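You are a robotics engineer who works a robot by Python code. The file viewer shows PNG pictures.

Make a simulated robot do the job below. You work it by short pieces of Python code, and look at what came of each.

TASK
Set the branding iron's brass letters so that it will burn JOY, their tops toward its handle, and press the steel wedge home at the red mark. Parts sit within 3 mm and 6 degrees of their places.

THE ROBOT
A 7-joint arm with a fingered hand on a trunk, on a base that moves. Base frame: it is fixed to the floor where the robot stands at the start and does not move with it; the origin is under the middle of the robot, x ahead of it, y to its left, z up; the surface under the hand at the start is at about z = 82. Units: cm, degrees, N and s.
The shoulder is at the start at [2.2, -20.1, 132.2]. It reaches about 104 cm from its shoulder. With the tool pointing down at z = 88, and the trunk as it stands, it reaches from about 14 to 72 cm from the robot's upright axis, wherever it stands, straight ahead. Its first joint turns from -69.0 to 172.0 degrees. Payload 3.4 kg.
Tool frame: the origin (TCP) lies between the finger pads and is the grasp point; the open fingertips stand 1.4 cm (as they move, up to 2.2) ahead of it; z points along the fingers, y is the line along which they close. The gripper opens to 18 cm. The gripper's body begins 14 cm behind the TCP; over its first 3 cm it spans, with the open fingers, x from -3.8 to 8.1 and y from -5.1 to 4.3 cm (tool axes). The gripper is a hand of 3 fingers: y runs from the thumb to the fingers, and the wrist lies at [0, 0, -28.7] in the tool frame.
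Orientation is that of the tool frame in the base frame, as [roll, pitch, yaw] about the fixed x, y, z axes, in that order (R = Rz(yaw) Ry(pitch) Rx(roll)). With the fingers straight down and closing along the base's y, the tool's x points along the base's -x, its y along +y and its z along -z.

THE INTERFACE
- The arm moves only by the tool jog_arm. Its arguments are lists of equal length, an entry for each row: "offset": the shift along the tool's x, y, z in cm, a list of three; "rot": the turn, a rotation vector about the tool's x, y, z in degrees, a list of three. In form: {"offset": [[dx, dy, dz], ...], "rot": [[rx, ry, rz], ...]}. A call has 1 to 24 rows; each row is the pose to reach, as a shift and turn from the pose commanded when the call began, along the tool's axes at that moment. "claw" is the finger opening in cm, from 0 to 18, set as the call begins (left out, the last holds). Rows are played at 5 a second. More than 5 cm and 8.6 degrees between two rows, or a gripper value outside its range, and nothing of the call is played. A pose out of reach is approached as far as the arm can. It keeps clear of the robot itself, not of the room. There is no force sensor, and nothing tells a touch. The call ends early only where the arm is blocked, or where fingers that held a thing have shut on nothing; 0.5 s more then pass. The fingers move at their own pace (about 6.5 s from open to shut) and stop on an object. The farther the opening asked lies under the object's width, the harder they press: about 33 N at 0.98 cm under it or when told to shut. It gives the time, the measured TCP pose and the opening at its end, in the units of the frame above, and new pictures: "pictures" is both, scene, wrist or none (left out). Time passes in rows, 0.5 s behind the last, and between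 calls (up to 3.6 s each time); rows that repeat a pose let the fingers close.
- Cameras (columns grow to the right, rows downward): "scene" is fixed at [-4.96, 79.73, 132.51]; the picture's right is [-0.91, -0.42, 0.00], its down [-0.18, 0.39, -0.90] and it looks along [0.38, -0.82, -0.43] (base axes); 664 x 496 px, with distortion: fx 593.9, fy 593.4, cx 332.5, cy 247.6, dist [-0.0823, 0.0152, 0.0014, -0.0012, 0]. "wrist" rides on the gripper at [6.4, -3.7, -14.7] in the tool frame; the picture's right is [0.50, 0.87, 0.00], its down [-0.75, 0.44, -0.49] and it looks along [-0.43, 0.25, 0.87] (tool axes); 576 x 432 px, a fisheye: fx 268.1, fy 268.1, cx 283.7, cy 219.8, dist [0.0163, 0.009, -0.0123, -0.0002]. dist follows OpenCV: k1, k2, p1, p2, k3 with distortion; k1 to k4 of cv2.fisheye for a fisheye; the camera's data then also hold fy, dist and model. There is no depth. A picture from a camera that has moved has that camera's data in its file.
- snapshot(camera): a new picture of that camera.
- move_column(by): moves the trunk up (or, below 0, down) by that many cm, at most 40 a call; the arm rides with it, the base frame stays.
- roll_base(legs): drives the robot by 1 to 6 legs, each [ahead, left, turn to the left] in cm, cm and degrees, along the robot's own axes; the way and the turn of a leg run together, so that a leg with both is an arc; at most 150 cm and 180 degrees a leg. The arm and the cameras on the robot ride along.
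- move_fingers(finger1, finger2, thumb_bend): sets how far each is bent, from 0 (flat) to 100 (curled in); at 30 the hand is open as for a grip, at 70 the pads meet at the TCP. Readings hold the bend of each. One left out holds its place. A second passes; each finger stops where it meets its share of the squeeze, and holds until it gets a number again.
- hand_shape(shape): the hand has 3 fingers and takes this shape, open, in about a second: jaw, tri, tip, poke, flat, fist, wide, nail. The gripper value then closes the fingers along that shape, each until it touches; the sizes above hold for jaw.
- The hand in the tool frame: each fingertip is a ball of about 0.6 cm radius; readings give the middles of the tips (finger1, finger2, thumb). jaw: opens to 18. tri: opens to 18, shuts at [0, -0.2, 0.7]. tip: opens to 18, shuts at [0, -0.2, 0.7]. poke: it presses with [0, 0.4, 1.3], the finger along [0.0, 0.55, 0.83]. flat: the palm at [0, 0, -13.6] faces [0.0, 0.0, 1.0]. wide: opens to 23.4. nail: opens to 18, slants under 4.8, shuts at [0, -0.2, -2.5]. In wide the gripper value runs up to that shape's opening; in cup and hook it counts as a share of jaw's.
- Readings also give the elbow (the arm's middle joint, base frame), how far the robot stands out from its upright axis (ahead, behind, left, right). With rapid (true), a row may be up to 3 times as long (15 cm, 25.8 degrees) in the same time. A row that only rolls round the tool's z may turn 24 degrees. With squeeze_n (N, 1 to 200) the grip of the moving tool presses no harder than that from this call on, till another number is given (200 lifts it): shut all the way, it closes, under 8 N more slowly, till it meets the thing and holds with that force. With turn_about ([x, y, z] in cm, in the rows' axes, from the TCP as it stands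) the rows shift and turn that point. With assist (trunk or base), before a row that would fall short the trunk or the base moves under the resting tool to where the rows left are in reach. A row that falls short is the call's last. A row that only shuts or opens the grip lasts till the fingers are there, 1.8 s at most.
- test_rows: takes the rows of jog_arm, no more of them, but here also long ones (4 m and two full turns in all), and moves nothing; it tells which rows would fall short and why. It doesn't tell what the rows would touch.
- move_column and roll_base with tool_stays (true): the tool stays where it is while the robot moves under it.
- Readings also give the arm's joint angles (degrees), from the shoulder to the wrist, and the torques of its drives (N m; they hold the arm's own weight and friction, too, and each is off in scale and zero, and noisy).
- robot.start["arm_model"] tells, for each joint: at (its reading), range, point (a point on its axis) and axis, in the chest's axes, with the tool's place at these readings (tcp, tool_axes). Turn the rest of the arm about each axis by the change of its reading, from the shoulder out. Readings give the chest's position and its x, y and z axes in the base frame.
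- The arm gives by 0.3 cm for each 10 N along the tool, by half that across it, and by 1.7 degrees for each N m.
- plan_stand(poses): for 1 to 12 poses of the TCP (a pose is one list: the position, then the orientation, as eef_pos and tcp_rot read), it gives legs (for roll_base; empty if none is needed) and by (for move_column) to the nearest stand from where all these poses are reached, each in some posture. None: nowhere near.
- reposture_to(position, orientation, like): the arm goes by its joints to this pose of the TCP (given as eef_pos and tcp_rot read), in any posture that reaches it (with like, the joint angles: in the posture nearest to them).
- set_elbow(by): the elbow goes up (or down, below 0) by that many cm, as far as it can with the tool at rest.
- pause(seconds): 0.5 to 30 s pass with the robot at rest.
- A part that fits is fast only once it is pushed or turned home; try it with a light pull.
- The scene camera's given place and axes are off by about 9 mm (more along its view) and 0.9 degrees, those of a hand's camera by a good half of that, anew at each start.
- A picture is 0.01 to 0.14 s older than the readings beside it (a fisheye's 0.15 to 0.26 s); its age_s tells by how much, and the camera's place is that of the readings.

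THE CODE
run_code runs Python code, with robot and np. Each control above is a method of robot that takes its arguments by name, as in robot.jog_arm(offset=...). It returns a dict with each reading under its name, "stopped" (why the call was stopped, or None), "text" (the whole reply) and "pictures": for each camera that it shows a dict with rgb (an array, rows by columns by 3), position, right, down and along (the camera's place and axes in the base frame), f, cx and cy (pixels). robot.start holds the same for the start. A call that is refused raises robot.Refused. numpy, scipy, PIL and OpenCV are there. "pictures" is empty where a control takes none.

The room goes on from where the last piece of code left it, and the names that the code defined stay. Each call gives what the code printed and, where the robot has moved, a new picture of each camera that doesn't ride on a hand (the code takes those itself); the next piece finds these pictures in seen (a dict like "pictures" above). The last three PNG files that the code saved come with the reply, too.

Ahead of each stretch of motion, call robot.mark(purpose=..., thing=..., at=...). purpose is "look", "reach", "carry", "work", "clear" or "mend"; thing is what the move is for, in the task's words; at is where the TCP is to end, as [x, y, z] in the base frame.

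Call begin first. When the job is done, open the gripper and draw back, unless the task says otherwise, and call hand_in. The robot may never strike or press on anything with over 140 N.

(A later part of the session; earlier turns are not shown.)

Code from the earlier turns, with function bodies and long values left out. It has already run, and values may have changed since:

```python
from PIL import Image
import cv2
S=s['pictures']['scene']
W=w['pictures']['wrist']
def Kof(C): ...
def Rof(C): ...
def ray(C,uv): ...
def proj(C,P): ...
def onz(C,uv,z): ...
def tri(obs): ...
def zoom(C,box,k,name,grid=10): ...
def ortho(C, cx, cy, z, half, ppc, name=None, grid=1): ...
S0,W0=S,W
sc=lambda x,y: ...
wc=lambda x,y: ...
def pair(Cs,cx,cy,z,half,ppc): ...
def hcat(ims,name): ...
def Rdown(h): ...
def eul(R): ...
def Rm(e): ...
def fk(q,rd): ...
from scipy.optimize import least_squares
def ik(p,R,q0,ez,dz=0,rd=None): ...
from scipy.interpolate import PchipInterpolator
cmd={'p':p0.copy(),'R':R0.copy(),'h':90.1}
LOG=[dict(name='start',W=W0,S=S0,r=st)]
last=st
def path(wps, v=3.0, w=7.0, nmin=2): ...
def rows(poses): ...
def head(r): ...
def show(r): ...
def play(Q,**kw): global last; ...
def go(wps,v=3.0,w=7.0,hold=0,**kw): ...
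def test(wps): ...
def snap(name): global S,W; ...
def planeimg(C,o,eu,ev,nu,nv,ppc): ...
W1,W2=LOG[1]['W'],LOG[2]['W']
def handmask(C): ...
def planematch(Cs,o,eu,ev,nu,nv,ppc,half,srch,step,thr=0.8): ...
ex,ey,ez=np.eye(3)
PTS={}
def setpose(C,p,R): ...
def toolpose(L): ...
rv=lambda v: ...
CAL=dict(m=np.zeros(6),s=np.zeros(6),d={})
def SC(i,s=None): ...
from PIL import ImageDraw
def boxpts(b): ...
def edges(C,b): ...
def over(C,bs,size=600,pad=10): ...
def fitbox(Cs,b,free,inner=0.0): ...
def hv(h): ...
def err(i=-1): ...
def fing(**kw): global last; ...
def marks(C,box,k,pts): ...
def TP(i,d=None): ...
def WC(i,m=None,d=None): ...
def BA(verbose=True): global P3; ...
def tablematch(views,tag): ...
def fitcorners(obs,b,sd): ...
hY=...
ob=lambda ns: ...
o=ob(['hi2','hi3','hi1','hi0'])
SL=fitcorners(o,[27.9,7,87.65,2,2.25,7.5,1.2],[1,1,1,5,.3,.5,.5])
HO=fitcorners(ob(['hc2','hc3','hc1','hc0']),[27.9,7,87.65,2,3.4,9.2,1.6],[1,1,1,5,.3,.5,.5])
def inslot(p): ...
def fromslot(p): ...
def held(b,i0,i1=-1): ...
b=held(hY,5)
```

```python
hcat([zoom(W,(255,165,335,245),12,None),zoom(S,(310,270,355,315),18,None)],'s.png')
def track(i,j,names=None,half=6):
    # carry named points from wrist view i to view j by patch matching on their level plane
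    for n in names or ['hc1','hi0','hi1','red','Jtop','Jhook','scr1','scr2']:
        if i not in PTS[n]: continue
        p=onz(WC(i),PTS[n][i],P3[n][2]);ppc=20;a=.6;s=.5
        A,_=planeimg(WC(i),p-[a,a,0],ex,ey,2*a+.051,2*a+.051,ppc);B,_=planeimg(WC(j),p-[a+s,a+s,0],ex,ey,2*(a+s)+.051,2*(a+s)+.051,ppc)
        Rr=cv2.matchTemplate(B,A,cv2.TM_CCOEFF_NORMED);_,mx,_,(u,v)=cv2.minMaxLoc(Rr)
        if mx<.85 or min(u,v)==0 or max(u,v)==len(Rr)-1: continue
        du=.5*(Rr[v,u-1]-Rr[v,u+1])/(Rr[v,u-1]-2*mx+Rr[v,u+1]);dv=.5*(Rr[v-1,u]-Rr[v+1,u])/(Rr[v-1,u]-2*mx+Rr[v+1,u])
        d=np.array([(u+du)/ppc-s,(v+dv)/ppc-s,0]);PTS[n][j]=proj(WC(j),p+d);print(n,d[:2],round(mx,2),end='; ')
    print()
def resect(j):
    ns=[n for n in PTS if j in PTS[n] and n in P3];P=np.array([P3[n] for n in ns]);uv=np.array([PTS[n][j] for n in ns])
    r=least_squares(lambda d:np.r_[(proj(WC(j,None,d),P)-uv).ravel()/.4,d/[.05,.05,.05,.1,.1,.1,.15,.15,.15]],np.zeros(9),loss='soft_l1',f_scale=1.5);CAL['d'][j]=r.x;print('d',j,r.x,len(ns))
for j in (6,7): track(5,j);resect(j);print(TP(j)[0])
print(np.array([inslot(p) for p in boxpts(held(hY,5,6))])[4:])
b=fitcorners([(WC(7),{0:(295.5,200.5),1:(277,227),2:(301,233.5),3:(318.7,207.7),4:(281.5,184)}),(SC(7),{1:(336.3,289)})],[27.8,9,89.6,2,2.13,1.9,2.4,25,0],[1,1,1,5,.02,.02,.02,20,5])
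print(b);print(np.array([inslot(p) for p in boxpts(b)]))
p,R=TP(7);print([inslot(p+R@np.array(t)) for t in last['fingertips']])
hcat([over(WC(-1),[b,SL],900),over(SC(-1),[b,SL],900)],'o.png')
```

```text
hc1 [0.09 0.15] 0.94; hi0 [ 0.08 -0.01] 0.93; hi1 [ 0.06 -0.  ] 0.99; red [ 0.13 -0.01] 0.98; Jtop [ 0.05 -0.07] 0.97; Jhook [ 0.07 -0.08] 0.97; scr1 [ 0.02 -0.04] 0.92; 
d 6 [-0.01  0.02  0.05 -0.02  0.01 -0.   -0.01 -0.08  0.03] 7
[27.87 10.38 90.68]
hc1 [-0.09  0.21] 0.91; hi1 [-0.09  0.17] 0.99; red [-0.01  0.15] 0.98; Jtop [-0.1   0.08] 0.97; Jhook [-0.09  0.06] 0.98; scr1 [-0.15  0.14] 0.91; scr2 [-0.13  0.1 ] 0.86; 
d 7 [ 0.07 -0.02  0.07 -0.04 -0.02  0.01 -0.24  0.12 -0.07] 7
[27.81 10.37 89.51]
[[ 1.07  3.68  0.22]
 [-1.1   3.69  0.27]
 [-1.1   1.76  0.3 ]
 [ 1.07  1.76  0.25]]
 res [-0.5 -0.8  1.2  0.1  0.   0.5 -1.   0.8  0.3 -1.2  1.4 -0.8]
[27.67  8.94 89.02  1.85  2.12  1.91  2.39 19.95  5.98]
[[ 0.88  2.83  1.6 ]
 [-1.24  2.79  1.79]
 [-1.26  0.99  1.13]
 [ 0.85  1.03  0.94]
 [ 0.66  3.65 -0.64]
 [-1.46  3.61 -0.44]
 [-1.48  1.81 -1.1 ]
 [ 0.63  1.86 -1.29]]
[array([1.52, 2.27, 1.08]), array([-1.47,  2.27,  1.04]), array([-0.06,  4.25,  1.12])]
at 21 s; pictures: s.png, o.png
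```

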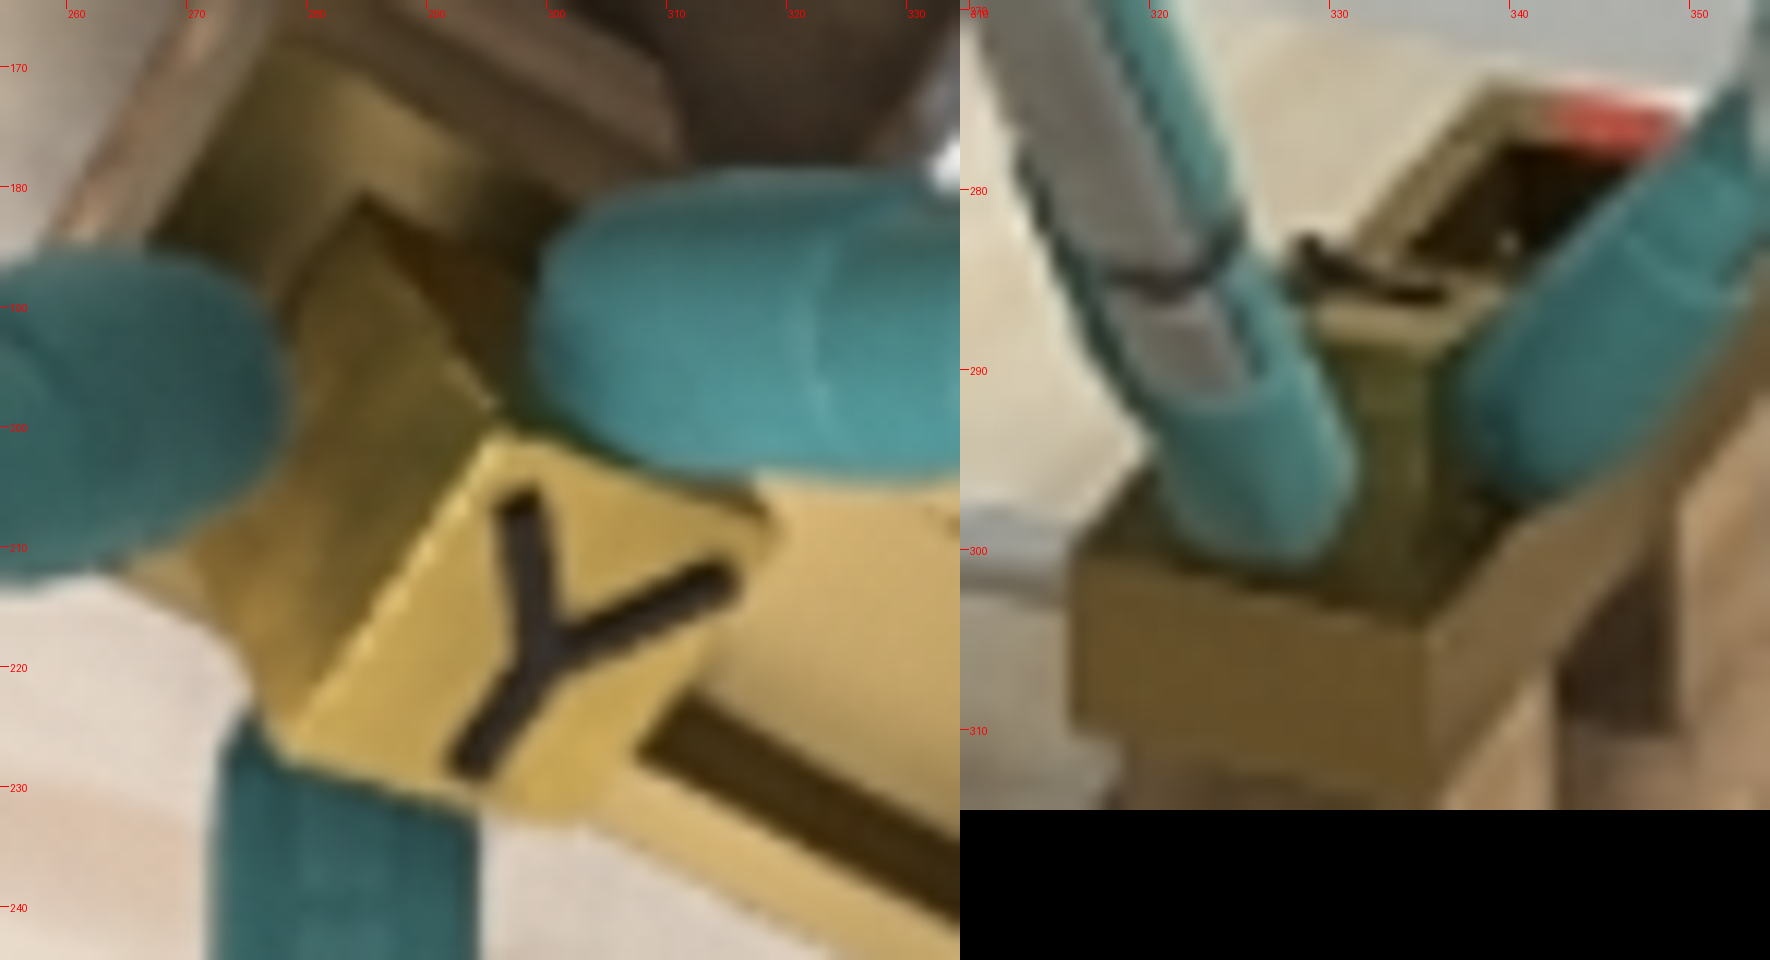

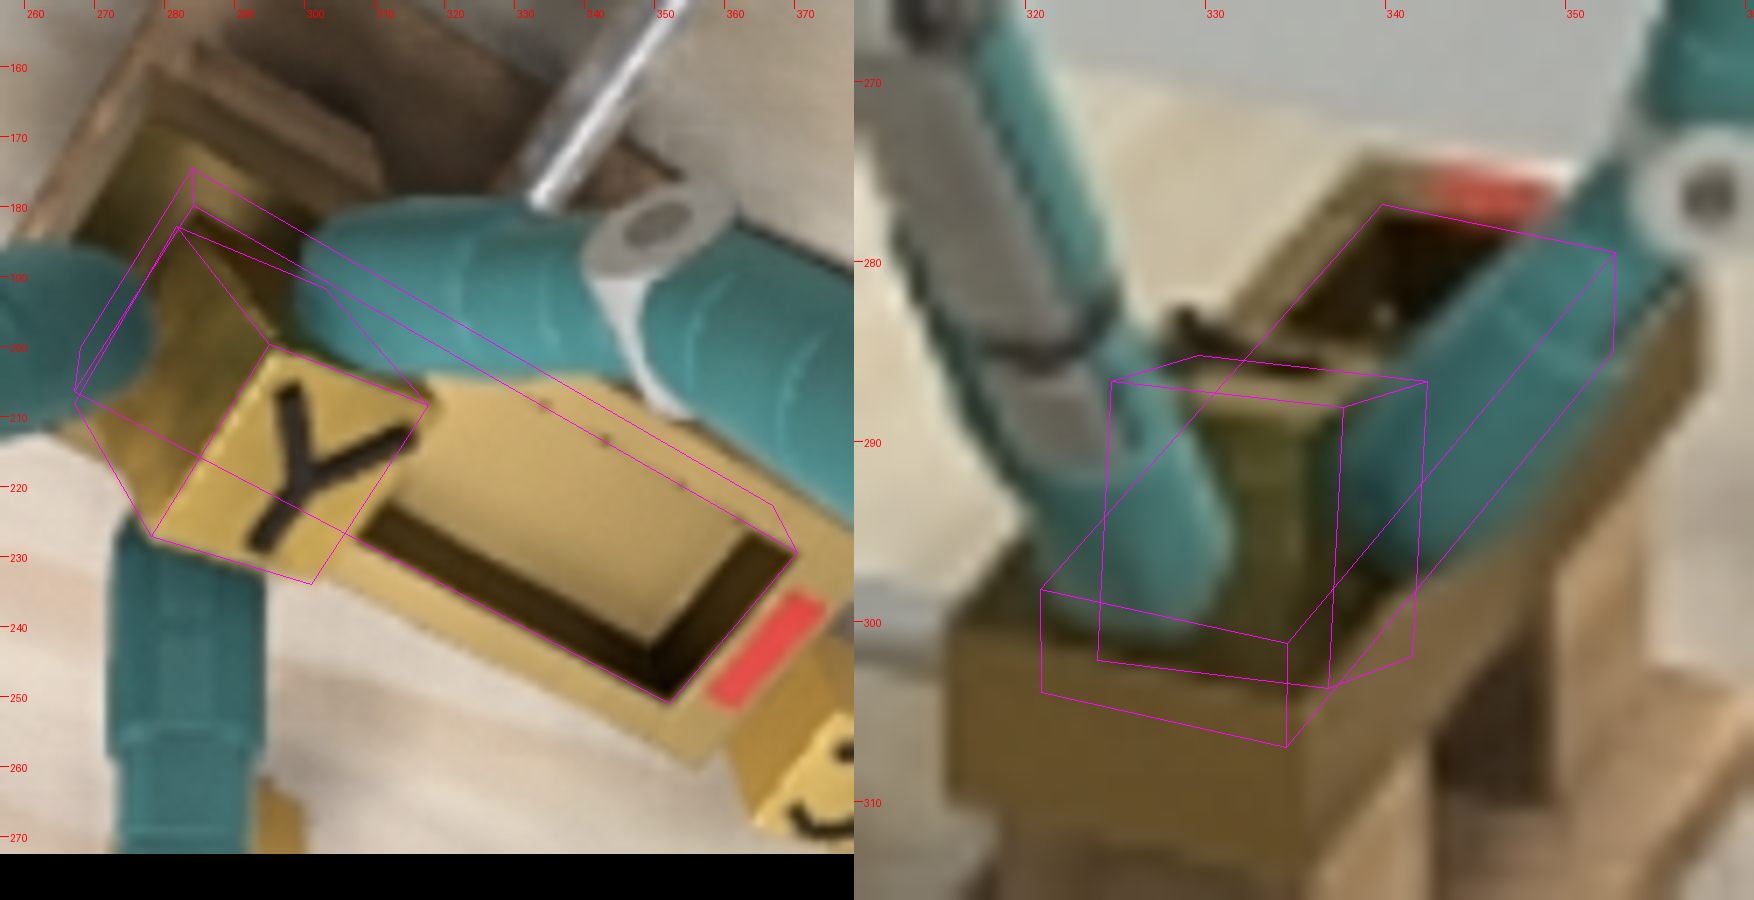

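```python
b=fitcorners([(WC(7),{0:(296.3,199.5),1:(277.5,227),2:(301.3,233.5),3:(319.5,207.7)}),(SC(7),{1:(335.5,288.7)})],[27.8,9,89.6,1.6,2.15,1.92,2.4,20,0],[1,1,1,2,.02,.02,.02,20,1.5])
print(b);print(np.array([inslot(p) for p in boxpts(b)]))
hcat([over(WC(-1),[b],900,12),over(SC(-1),[b],900)],'o.png')
def bright(C,g=.55):
    D=dict(C);D['rgb']=(255*(C['rgb']/255.)**g).astype(np.uint8);return D
hcat([zoom(bright(LOG[i]['W']),(262,160,305,215),14,None) for i in (5,6,7)],'s.png')
```

```text
res [-0.3 -0.1  0.3 -0.8 -0.1 -0.4 -0.1  0.6  1.3 -1.2]
[27.82  9.   89.25  1.61  2.17  1.92  2.4  19.97  0.71]
[[ 1.04  2.87  1.92]
 [-1.12  2.87  1.92]
 [-1.13  1.07  1.27]
 [ 1.04  1.07  1.26]
 [ 1.04  3.69 -0.34]
 [-1.13  3.7  -0.33]
 [-1.13  1.89 -0.99]
 [ 1.03  1.89 -1.  ]]
at 21 s; pictures: o.png, s.png
```

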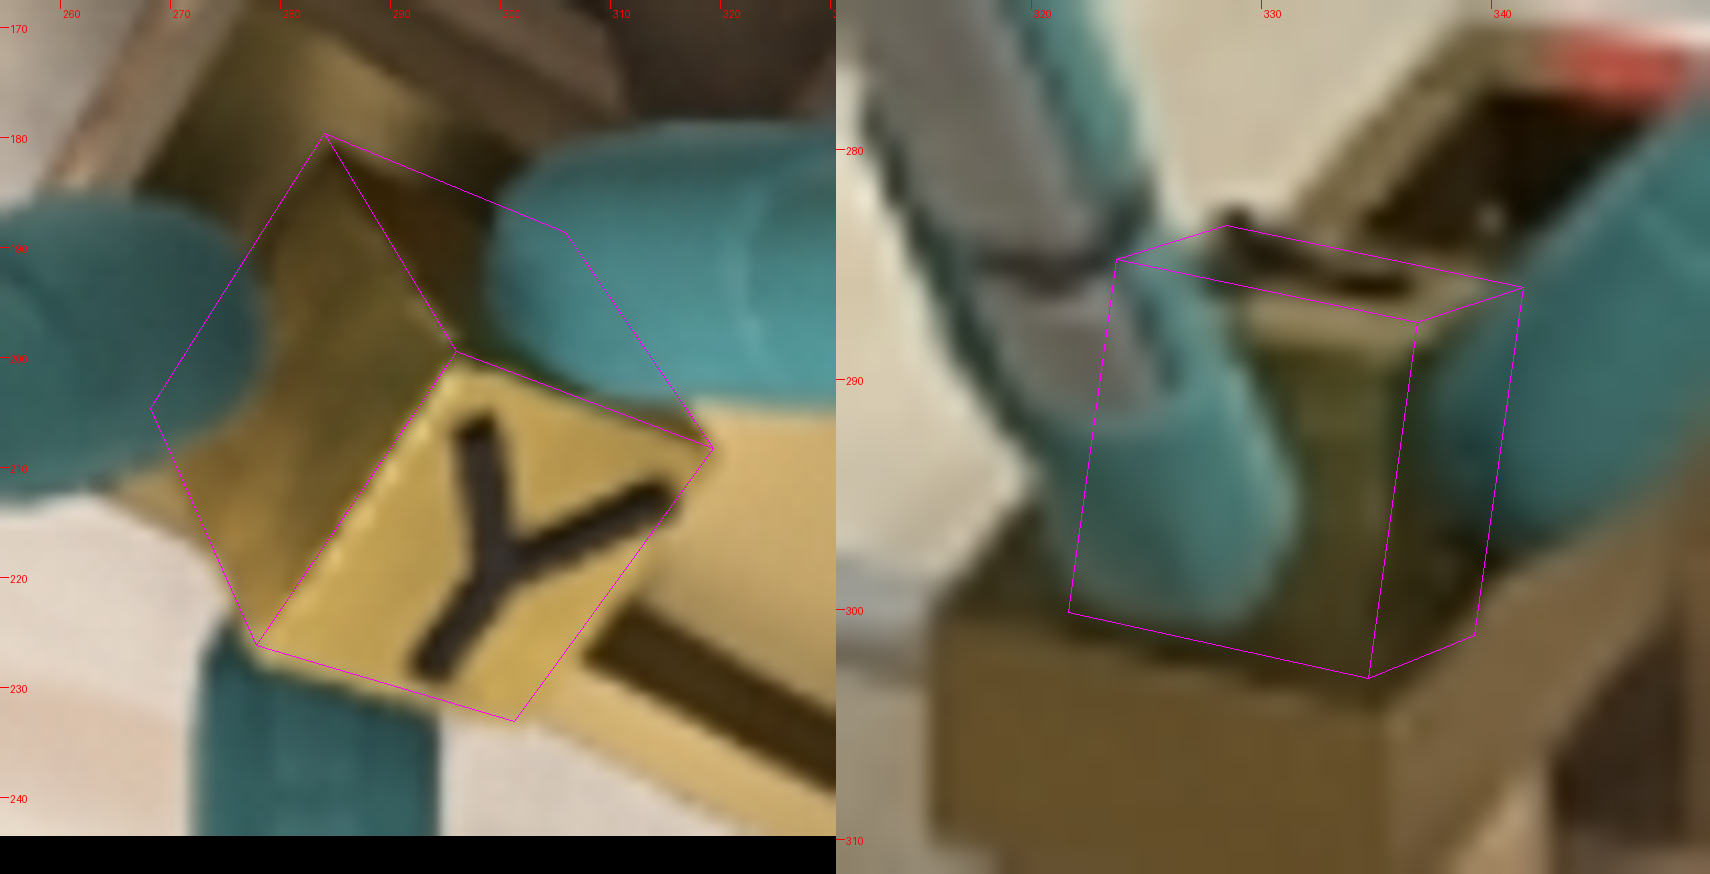

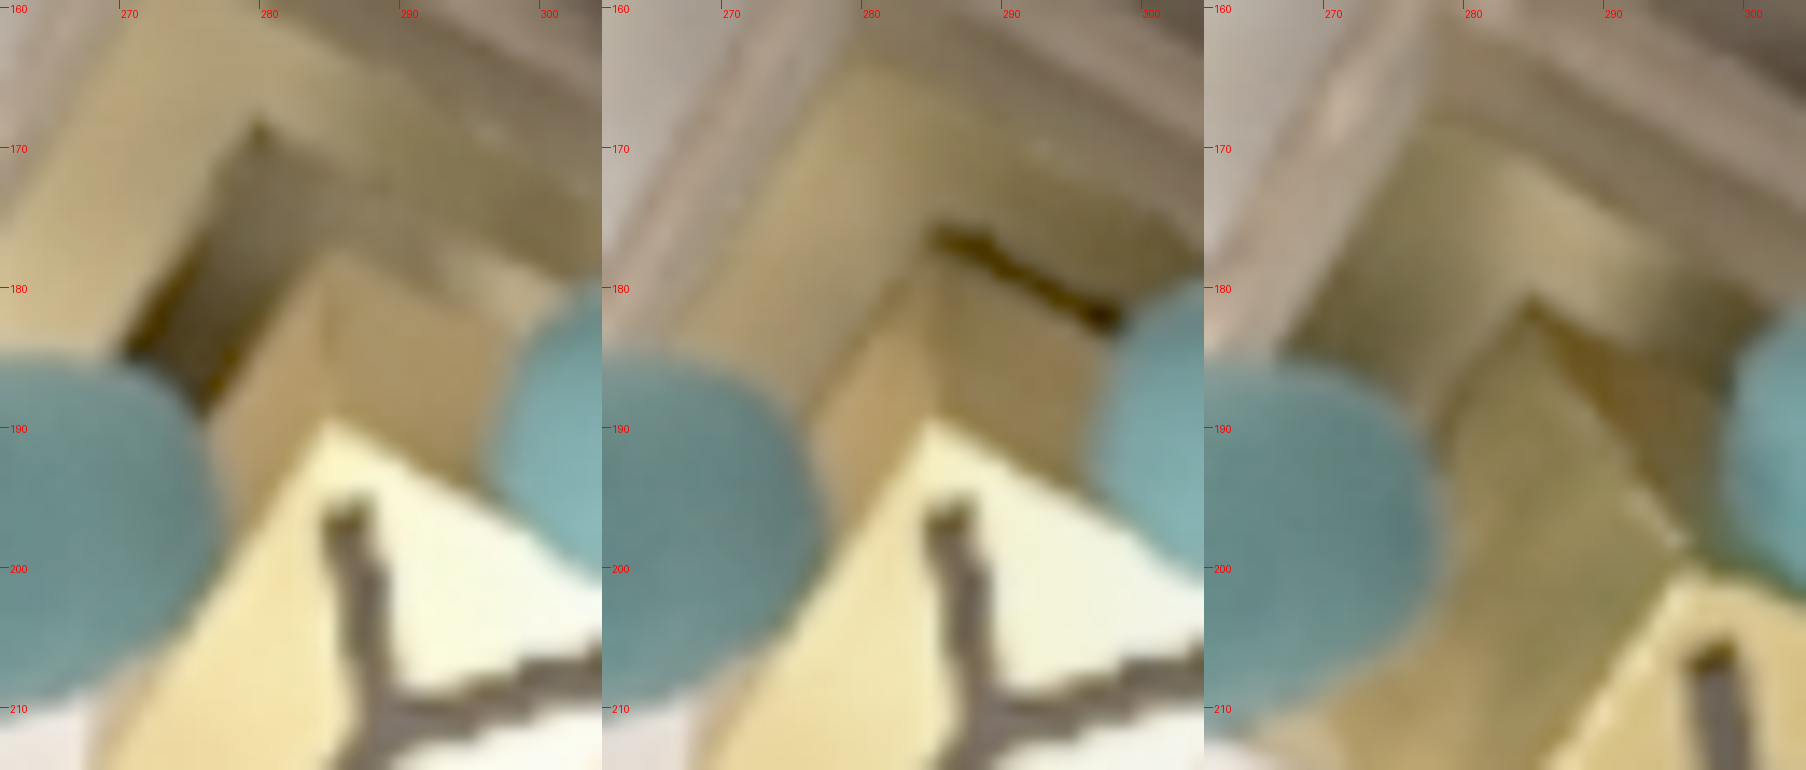

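```python
robot.mark(purpose='mend',thing='brass letter Y',at=[27.85,9.9,89.4])
r=go([(27.83,9.86,89.22,272)],v=0.2)
r=fing(finger1=62,finger2=62,thumb_bend=65)
snap('Yrel'); track(5,8);resect(8)
bb=[*fromslot([0,2.45,1.3]),1.65,2.13,1.9,2.4]
hcat([over(WC(-1),[bb,SL],900),over(SC(-1),[bb,SL],900)],'o.png')
```

```text
t 21.7 stopped None pos [27.89, 9.93, 89.36] rot [-179.9, 0.1, 2.1] h 272.1 w 0.9 
 bend [65.0, 65.0, 69.0] tips [[1.6, 0.79, 0.81], [-1.42, 0.91, 0.82], [-0.04, -0.91, 0.73]] 
 q [76.8, 9.3, -99.5, 111.2, -106.9, 84.3, 11.8] tq [13.54, -1.14, 6.37, 1.26, 0.98, 0.01, -0.23] elbow [39.42, -23.11, 122.88]
t 22.8 stopped None pos [27.81, 9.96, 89.41] rot [-180.0, 0.1, 2.1] h 272.1 w 2.21 
 bend [62.0, 62.0, 65.0] tips [[2.09, 1.23, 0.75], [-2.13, 1.22, 0.83], [0.0, -1.83, 0.87]] 
 q [76.8, 9.3, -99.5, 111.4, -106.9, 84.4, 11.9] tq [12.98, -1.64, 6.3, 1.05, 1.1, -0.08, -0.28] elbow [39.28, -23.28, 122.88]
LOG 8
hc1 [-0.02  0.05] 0.93; hi1 [-0.05 -0.04] 0.99; red [-0.06 -0.05] 0.98; Jtop [-0.02 -0.06] 0.98; Jhook [-0.04 -0.03] 0.98; scr1 [-0.05 -0.05] 0.89; scr2 [-0.04 -0.05] 0.88; 
d 8 [ 0.03  0.02  0.01 -0.01  0.    0.03  0.01  0.04 -0.07] 7
at 23 s; pictures: scene, w.png, o.png
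```

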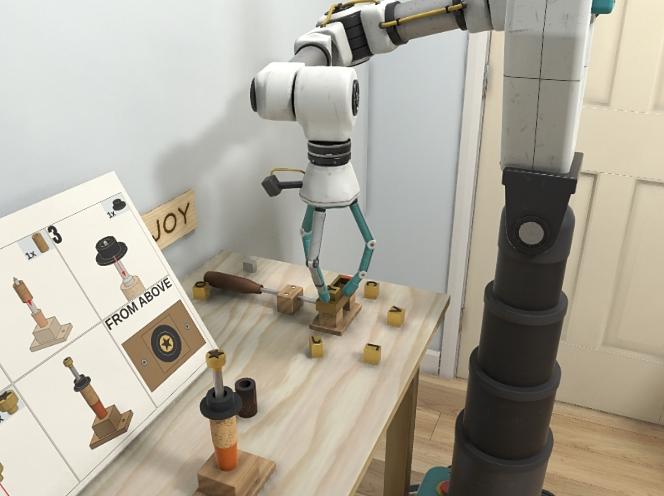

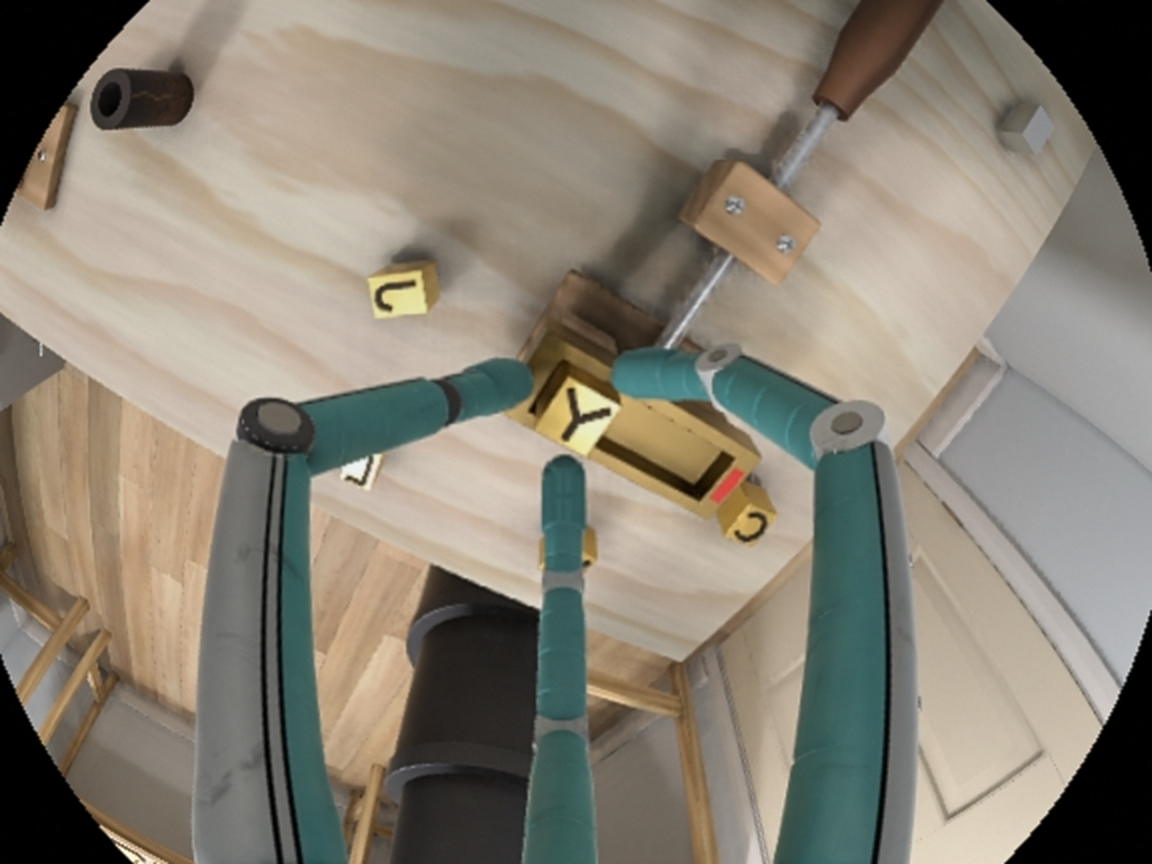

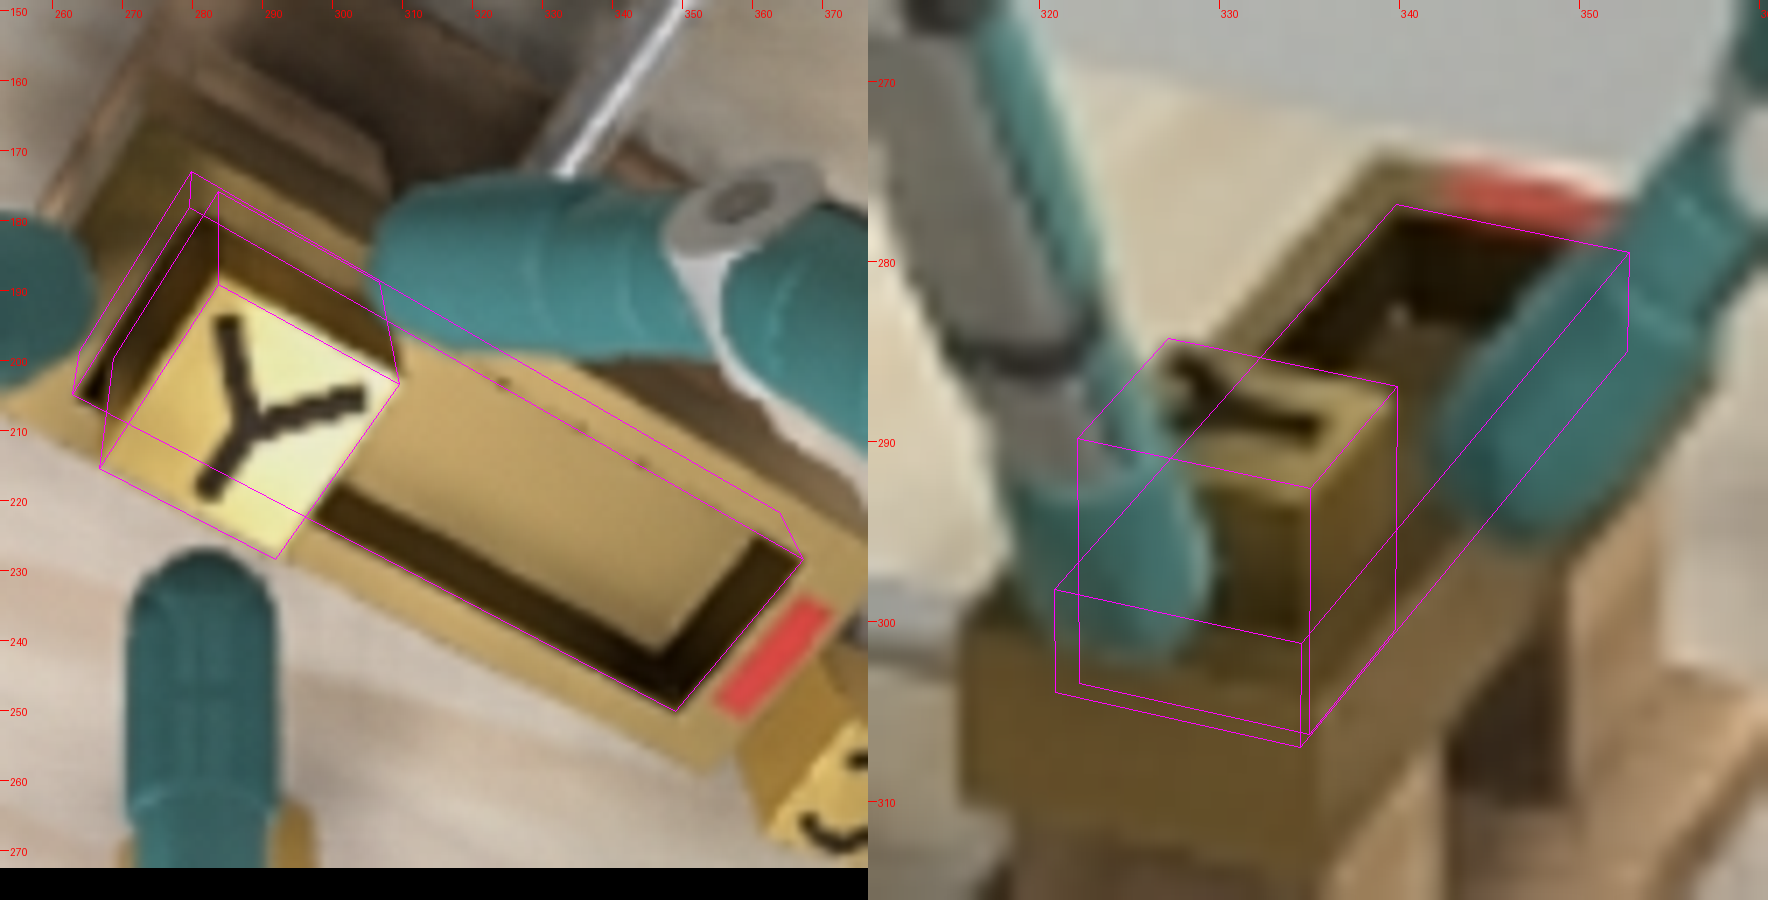

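```python
hcat([zoom(W0,(180,160,310,285),7,None),zoom(W1,(20,140,110,300),6,None)],'w.png')
hcat([zoom(S0,(135,175,235,275),8,None),zoom(LOG[8]['S'],(235,20,375,150),7,None)],'s.png')
def wristmarks(i):
    r=LOG[i]['r'];p,R=TP(i);P,Q,pts=fk(r['joint angles'],r);wp=p-28.7*R[:,2]
    f=pts[5]-pts[4];f/=np.linalg.norm(f);a=np.cross(f,-R[:,2]);a/=np.linalg.norm(a);print(i,wp,f,a)
    c=proj(SC(i),wp);box=(int(c[0])-125,max(0,int(c[1])-60),int(c[0])+55,int(c[1])+80)
    im=zoom(SC(i),box,5,None);d=ImageDraw.Draw(im);u=np.cross(a,ez)
    for L,rad in ((10,3),(0,4.3)):
        t=np.linspace(0,2*np.pi,40)[:,None];q=(proj(SC(i),wp+a*L+rad*(np.cos(t)*u+np.sin(t)*ez))-box[:2]+.5)*5;d.line(q.ravel().tolist(),fill=(255,0,255))
    return im
hcat([wristmarks(3),wristmarks(8)],'o.png')
```

```text
3 [ 24.38  33.31 113.51] [-0.36  0.93  0.  ] [ 0.93  0.36 -0.  ]
8 [ 27.91   9.98 118.19] [-0.49  0.87 -0.1 ] [ 0.87  0.49 -0.  ]
at 23 s; pictures: w.png, s.png, o.png
```

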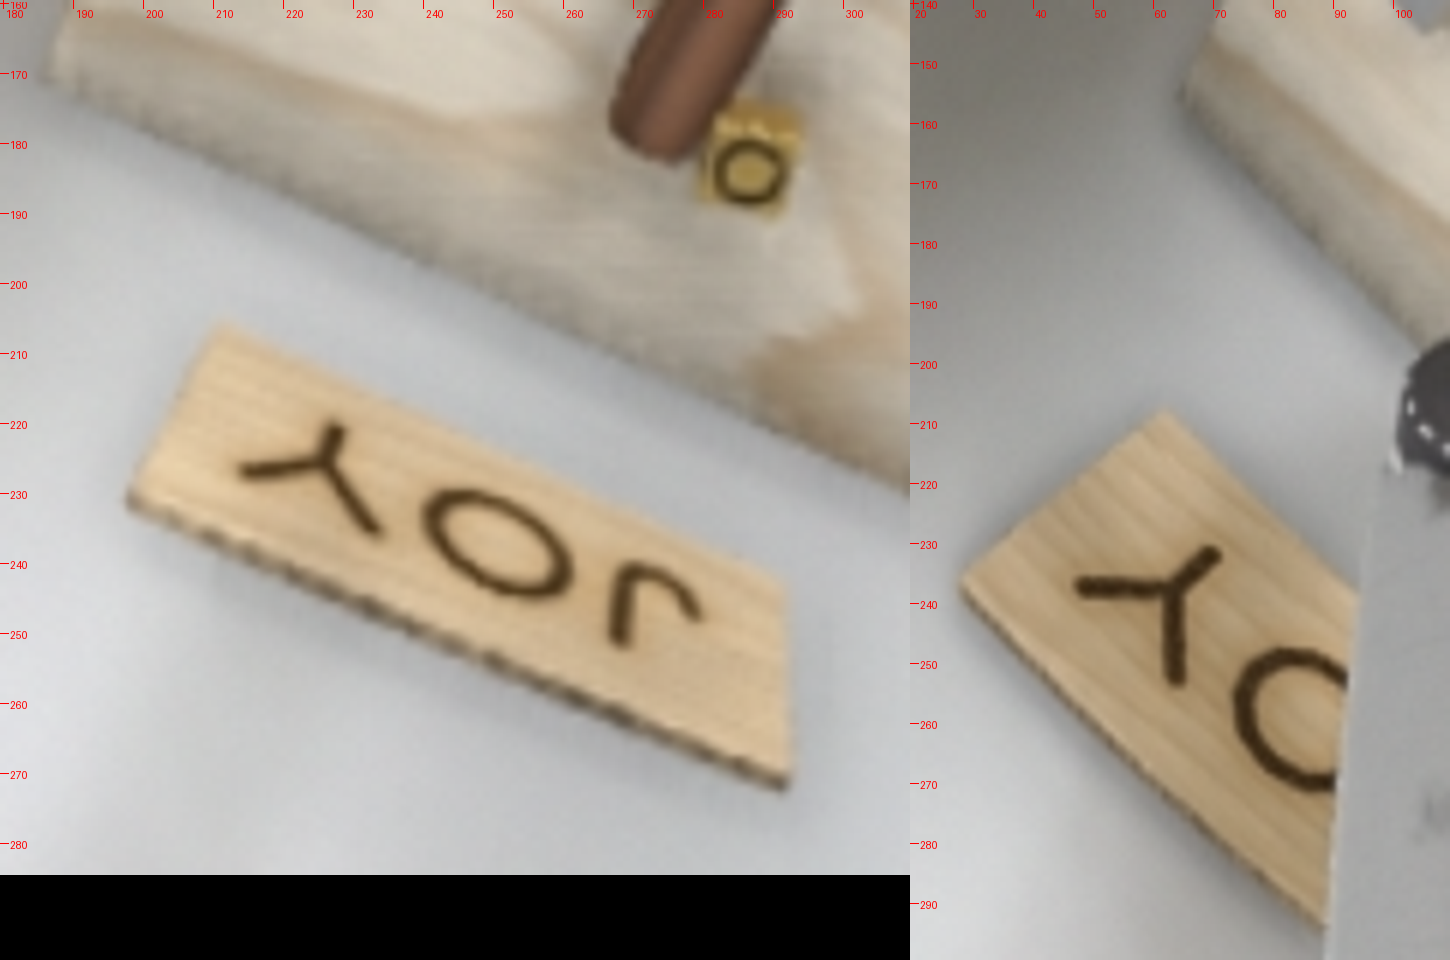

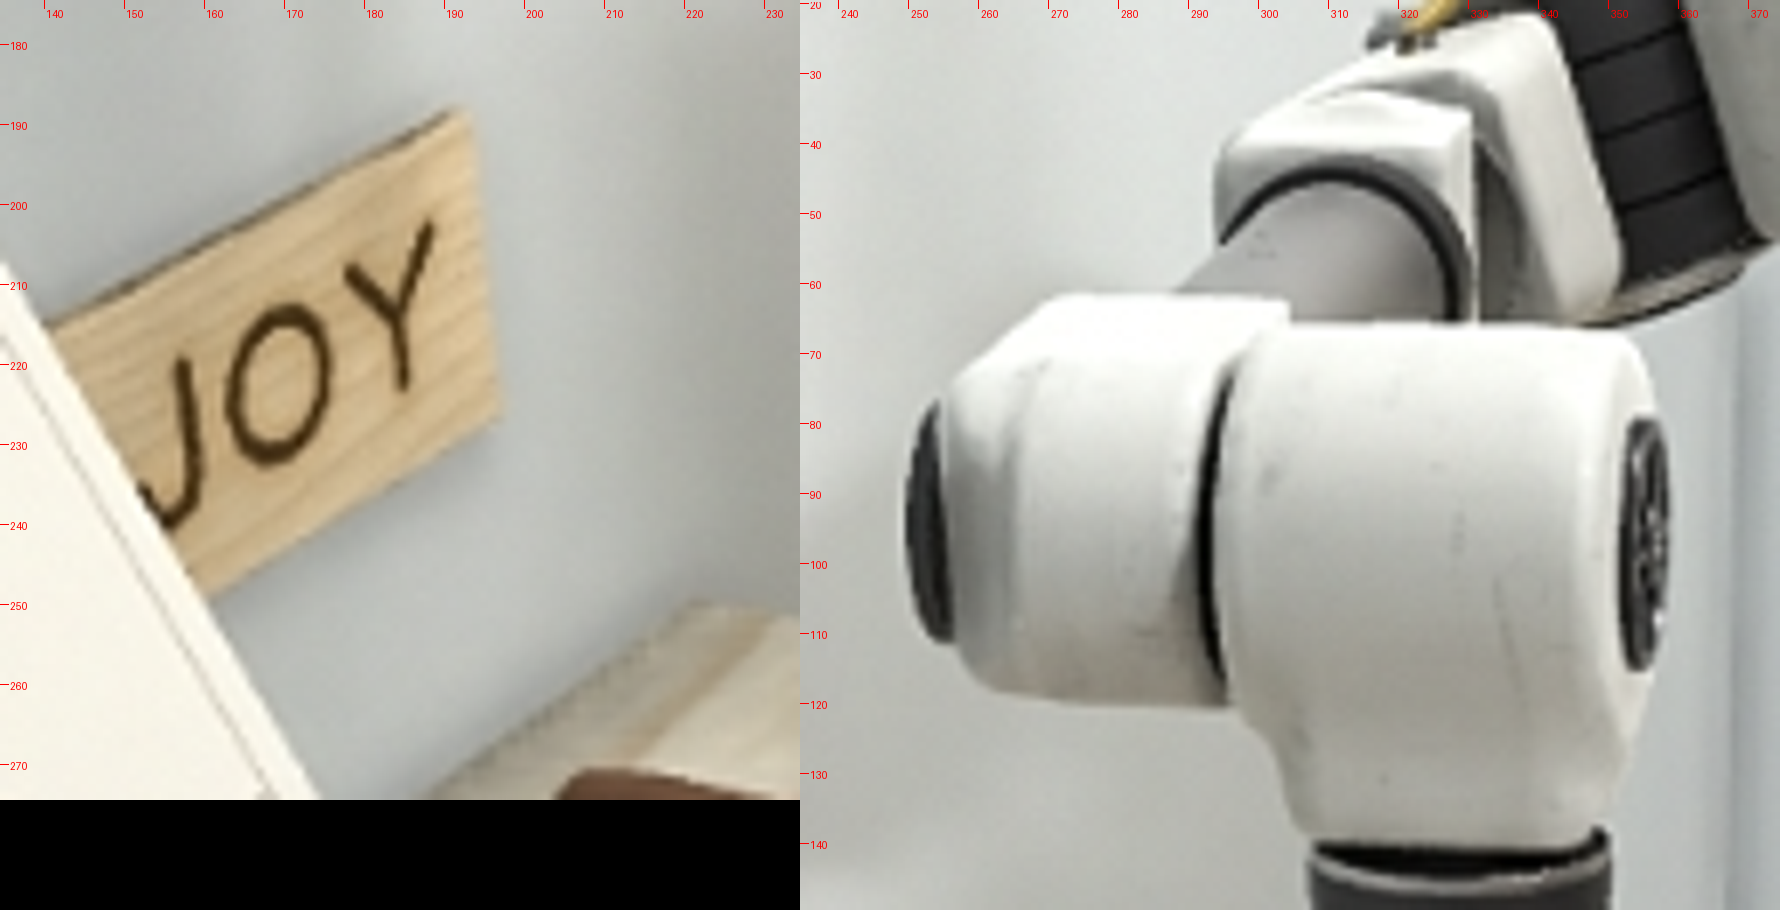

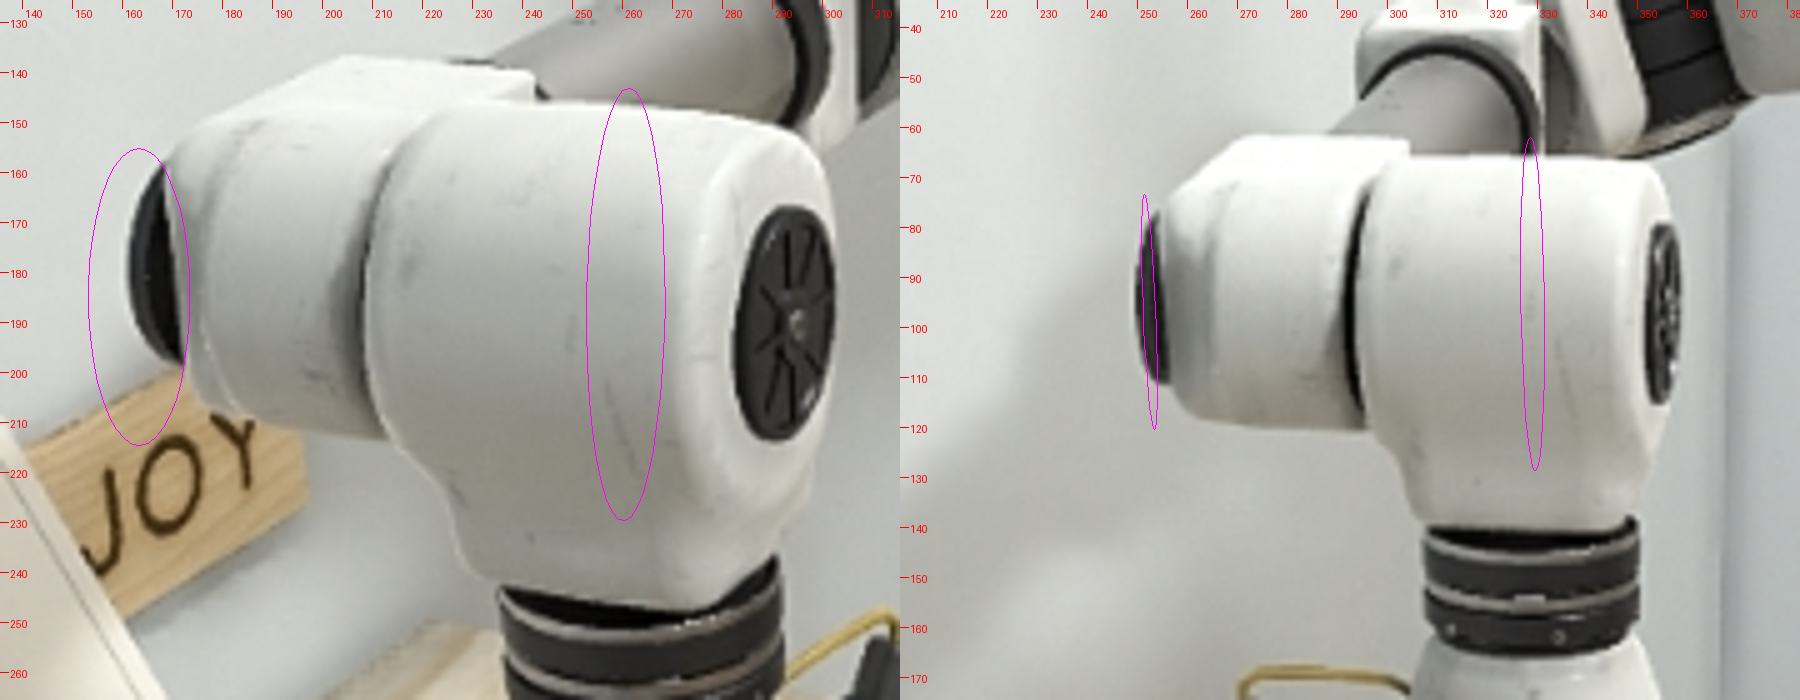

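```python
PTS['sYj']={0:(226,225.5),1:(63.3,237.6),'S':(184.3,213.3)}
PTS['sTR']={0:(197.8,230),1:(27.7,235.7),'S':(193.3,188.3)}
PTS['sBR']={0:(210.8,205.6),1:(62,207.5),'S':(197.3,226)}
PTS['tabc']={0:(185.5,170.8),1:(64.3,155.8),'S':(220.5,249.5)}
PTS['Oc']={0:(286.5,184),'S':(199.8,283.7)}
BA(False)
for n in ['sYj','sTR','sBR','tabc','Oc','hi0','hi1','hi2','hi3','red']: print(n,P3[n])
print('sign back edge',onz(WC(0),(291.8,272.8),P3['sTR'][2]),onz(WC(0),(197.5,232.3),P3['sTR'][2]))
print(tri([(SC(0),(206,276.5)),(WC(0),(271.5,179.5))]),tri([(SC(0),(260.5,288.5)),(WC(0),(302.5,124.5))]))
print('board',tri([(SC(0),(114,172)),(WC(0),(376,328))]))
im,_=planeimg(WC(0),np.array([P3['sYj'][0],18,98]),-ey,-ez,19,9,45)
hcat([Image.fromarray(im),ortho(WC(0),52,9.5,84.5,4.5,90)],'o.png')
```

```text
mount [ 0.14  0.05  0.05  0.19  0.21 -0.27] sd [0.04 0.03 0.04 0.1  0.11 0.13] scene [-0.69  1.42  1.02 -0.15  0.01  0.02] rms 0.43 0.07 tips 0.84
sYj [59.18  3.88 93.79]
sTR [59.55  0.4  97.38]
sBR [59.42  0.45 90.04]
tabc [60.01 -6.99 81.81]
Oc [52.13 10.34 84.46]
hi0 [29.15  3.28 87.56]
hi1 [26.9   3.28 87.66]
hi2 [28.94 10.8  87.63]
hi3 [26.66 10.7  87.7 ]
red [28.05  2.81 87.62]
sign back edge [59.46 15.41 97.38] [59.99  0.51 97.38]
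(array([52.74,  7.69, 84.42]), [0.048869303271901504, 0.04886930327190054]) (array([41.89,  7.29, 84.43]), [0.038685153882296514, 0.038685153882327586])
board (array([ 54.14,  23.82, 108.38]), [0.18862449891239905, 0.18862449891240202])
at 23 s; pictures: o.png
```

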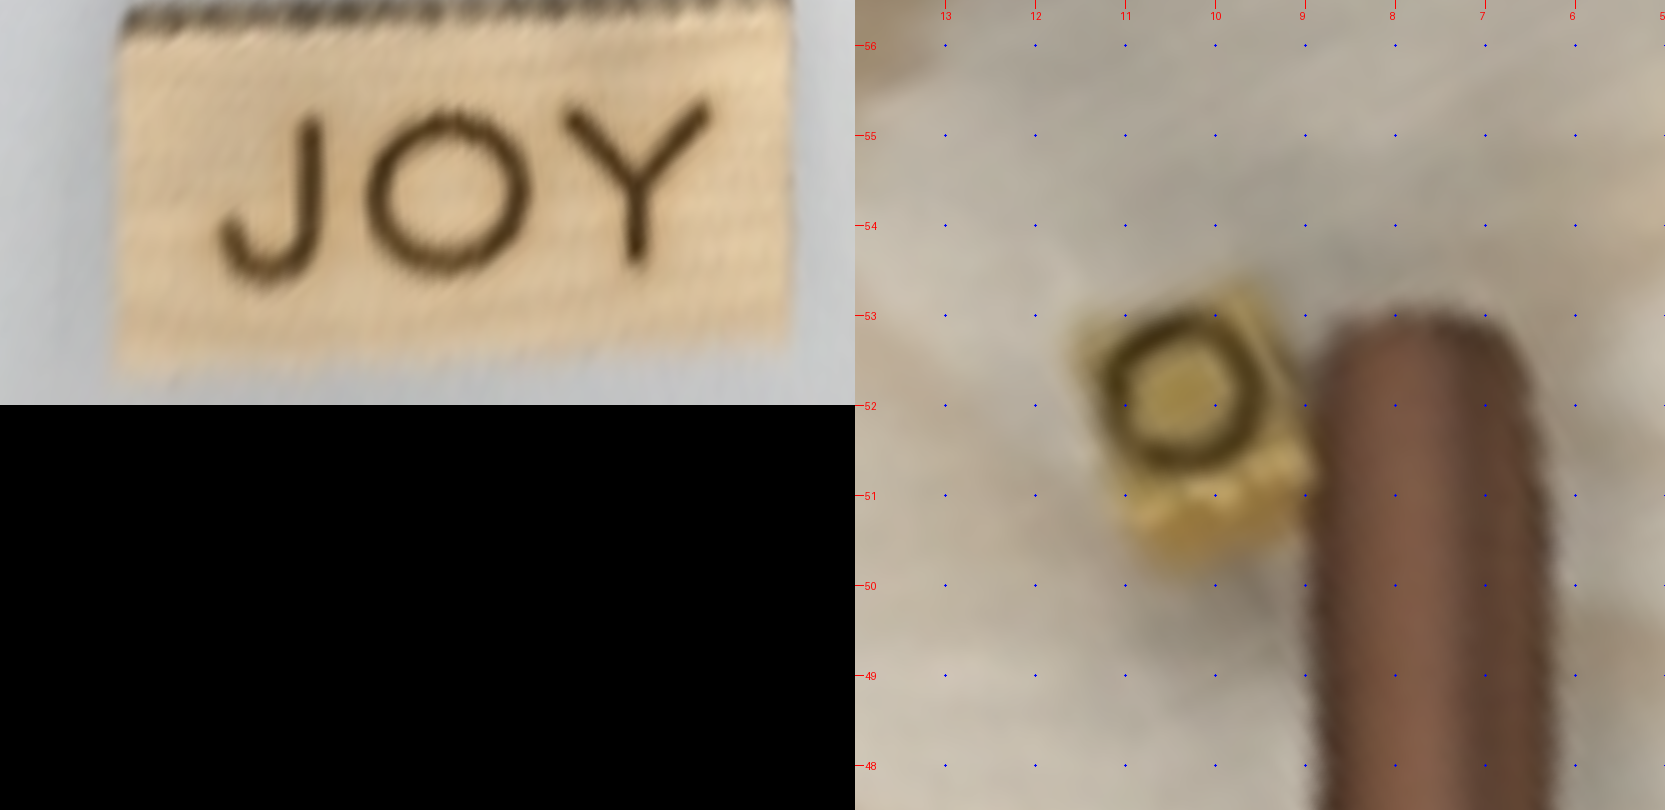

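```python
cmd['t']=np.zeros(2)
def lean(a,d): return tuple(a*hv(d+90)[:2])   # wrist leans by a degrees toward heading d
def Rp(x): return rv([x[4],x[5],0])@Rdown(x[3])
def path(wps,v=3.0,w=7.0,nmin=2):
    P=np.array([np.r_[cmd['p'],cmd['h'],cmd['t']]]+[(list(x)+[0,0])[:6] for x in wps],float)
    d=np.diff(P,axis=0); seg=np.maximum(np.linalg.norm(d[:,:3],axis=1)/v,np.linalg.norm(d[:,3:],axis=1)/w)+1e-6
    s=np.r_[0,np.cumsum(seg)]; f=PchipInterpolator(s,P)
    n=max(nmin,int(np.ceil(s[-1]))+(2 if s[-1]>2 else 0))
    while True:
        vel=np.ones(n)
        if n>=5: vel[[0,-1]]=.35; vel[[1,-2]]=.75
        Q=f(np.cumsum(vel)/vel.sum()*s[-1]); dd=np.diff(np.r_[P[:1],Q],axis=0)
        if np.linalg.norm(dd[:,:3],axis=1).max()<4.8 and np.linalg.norm(dd[:,3:],axis=1).max()<8.3: return Q
        n+=1
def play(Q,**kw):
    global last
    for i in range(0,len(Q),24):
        q=Q[i:i+24]; poses=[(x[:3],Rp(x)) for x in q]
        last=r=robot.jog_arm(**rows(poses),**kw); kw={}
        cmd.update(p=poses[-1][0].copy(),R=poses[-1][1],h=q[-1][3],t=q[-1][4:6].copy())
        if r['stopped'] or np.linalg.norm(np.array(r['eef_pos'])-cmd['p'])>0.6:
            print('!!',r['text']); break
    show(r); return r
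def test(wps):
    Q=path(wps,4.5,8); Q=Q[np.unique(np.linspace(0,len(Q)-1,min(24,len(Q))).round().astype(int))]
    t=robot.test_rows(**rows([(x[:3],Rp(x)) for x in Q]))['text'];print(t);return t.startswith('every')
def wallgap(r):
    R=Rm(r['tcp_rot']);P,Q,pts=fk(r['joint angles'],r);wp=np.array(r['eef_pos'])-28.7*R[:,2]
    f=pts[5]-pts[4];f/=np.linalg.norm(f);a=np.cross(f,-R[:,2]);a/=np.linalg.norm(a);n=hv(1.7);c=a@n;s=np.sqrt(1-c*c)
    return 59.95-wp@n-max(10*c+2.2*s,9.3*c+3.6*s)
wp=[(27.83,9.86,92.2,274,0,0),(38,10,94,328,*lean(4,196)),(49.5,10.3,91.5,370,*lean(8,196)),(51,10.4,89.3,376,*lean(8,196))]
print(len(path(wp,2.5,7.5)))
robot.mark(purpose='reach',thing='brass letter O',at=[51.9,10.5,84.7])
if test(wp):
    r=go(wp,v=2.5,w=7.5); print('wall gap',wallgap(r))
    snap('aboveO'); print(err())
    ortho(WC(-1),52,9.8,84.5,4,120,'o.png')
```

```text
19
every row is in reach
fingertips at the last pose, as now bent (base frame): [[51.6, 12.8, 88.9], [52.8, 8.7, 88.8], [49.4, 10.0, 88.4]]
t 27.1 stopped None pos [51.2, 10.41, 89.51] rot [171.8, 0.0, 105.8] h 15.8 w 2.19 
 bend [62.0, 62.0, 65.0] tips [[2.09, 1.23, 0.75], [-2.15, 1.2, 0.65], [0.0, -1.83, 0.87]] 
 q [84.6, 11.0, -102.1, 83.4, -101.8, 72.1, -120.3] tq [16.11, -0.28, 6.49, 0.11, 0.87, -0.25, -0.26] elbow [40.31, -24.35, 127.52]
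wall gap 2.22563608377148
LOG 9
(array([ 0.19, -0.01,  0.28]), array([ 0.07, -0.21, -0.16]))
at 27 s; pictures: scene, w.png, o.png
```

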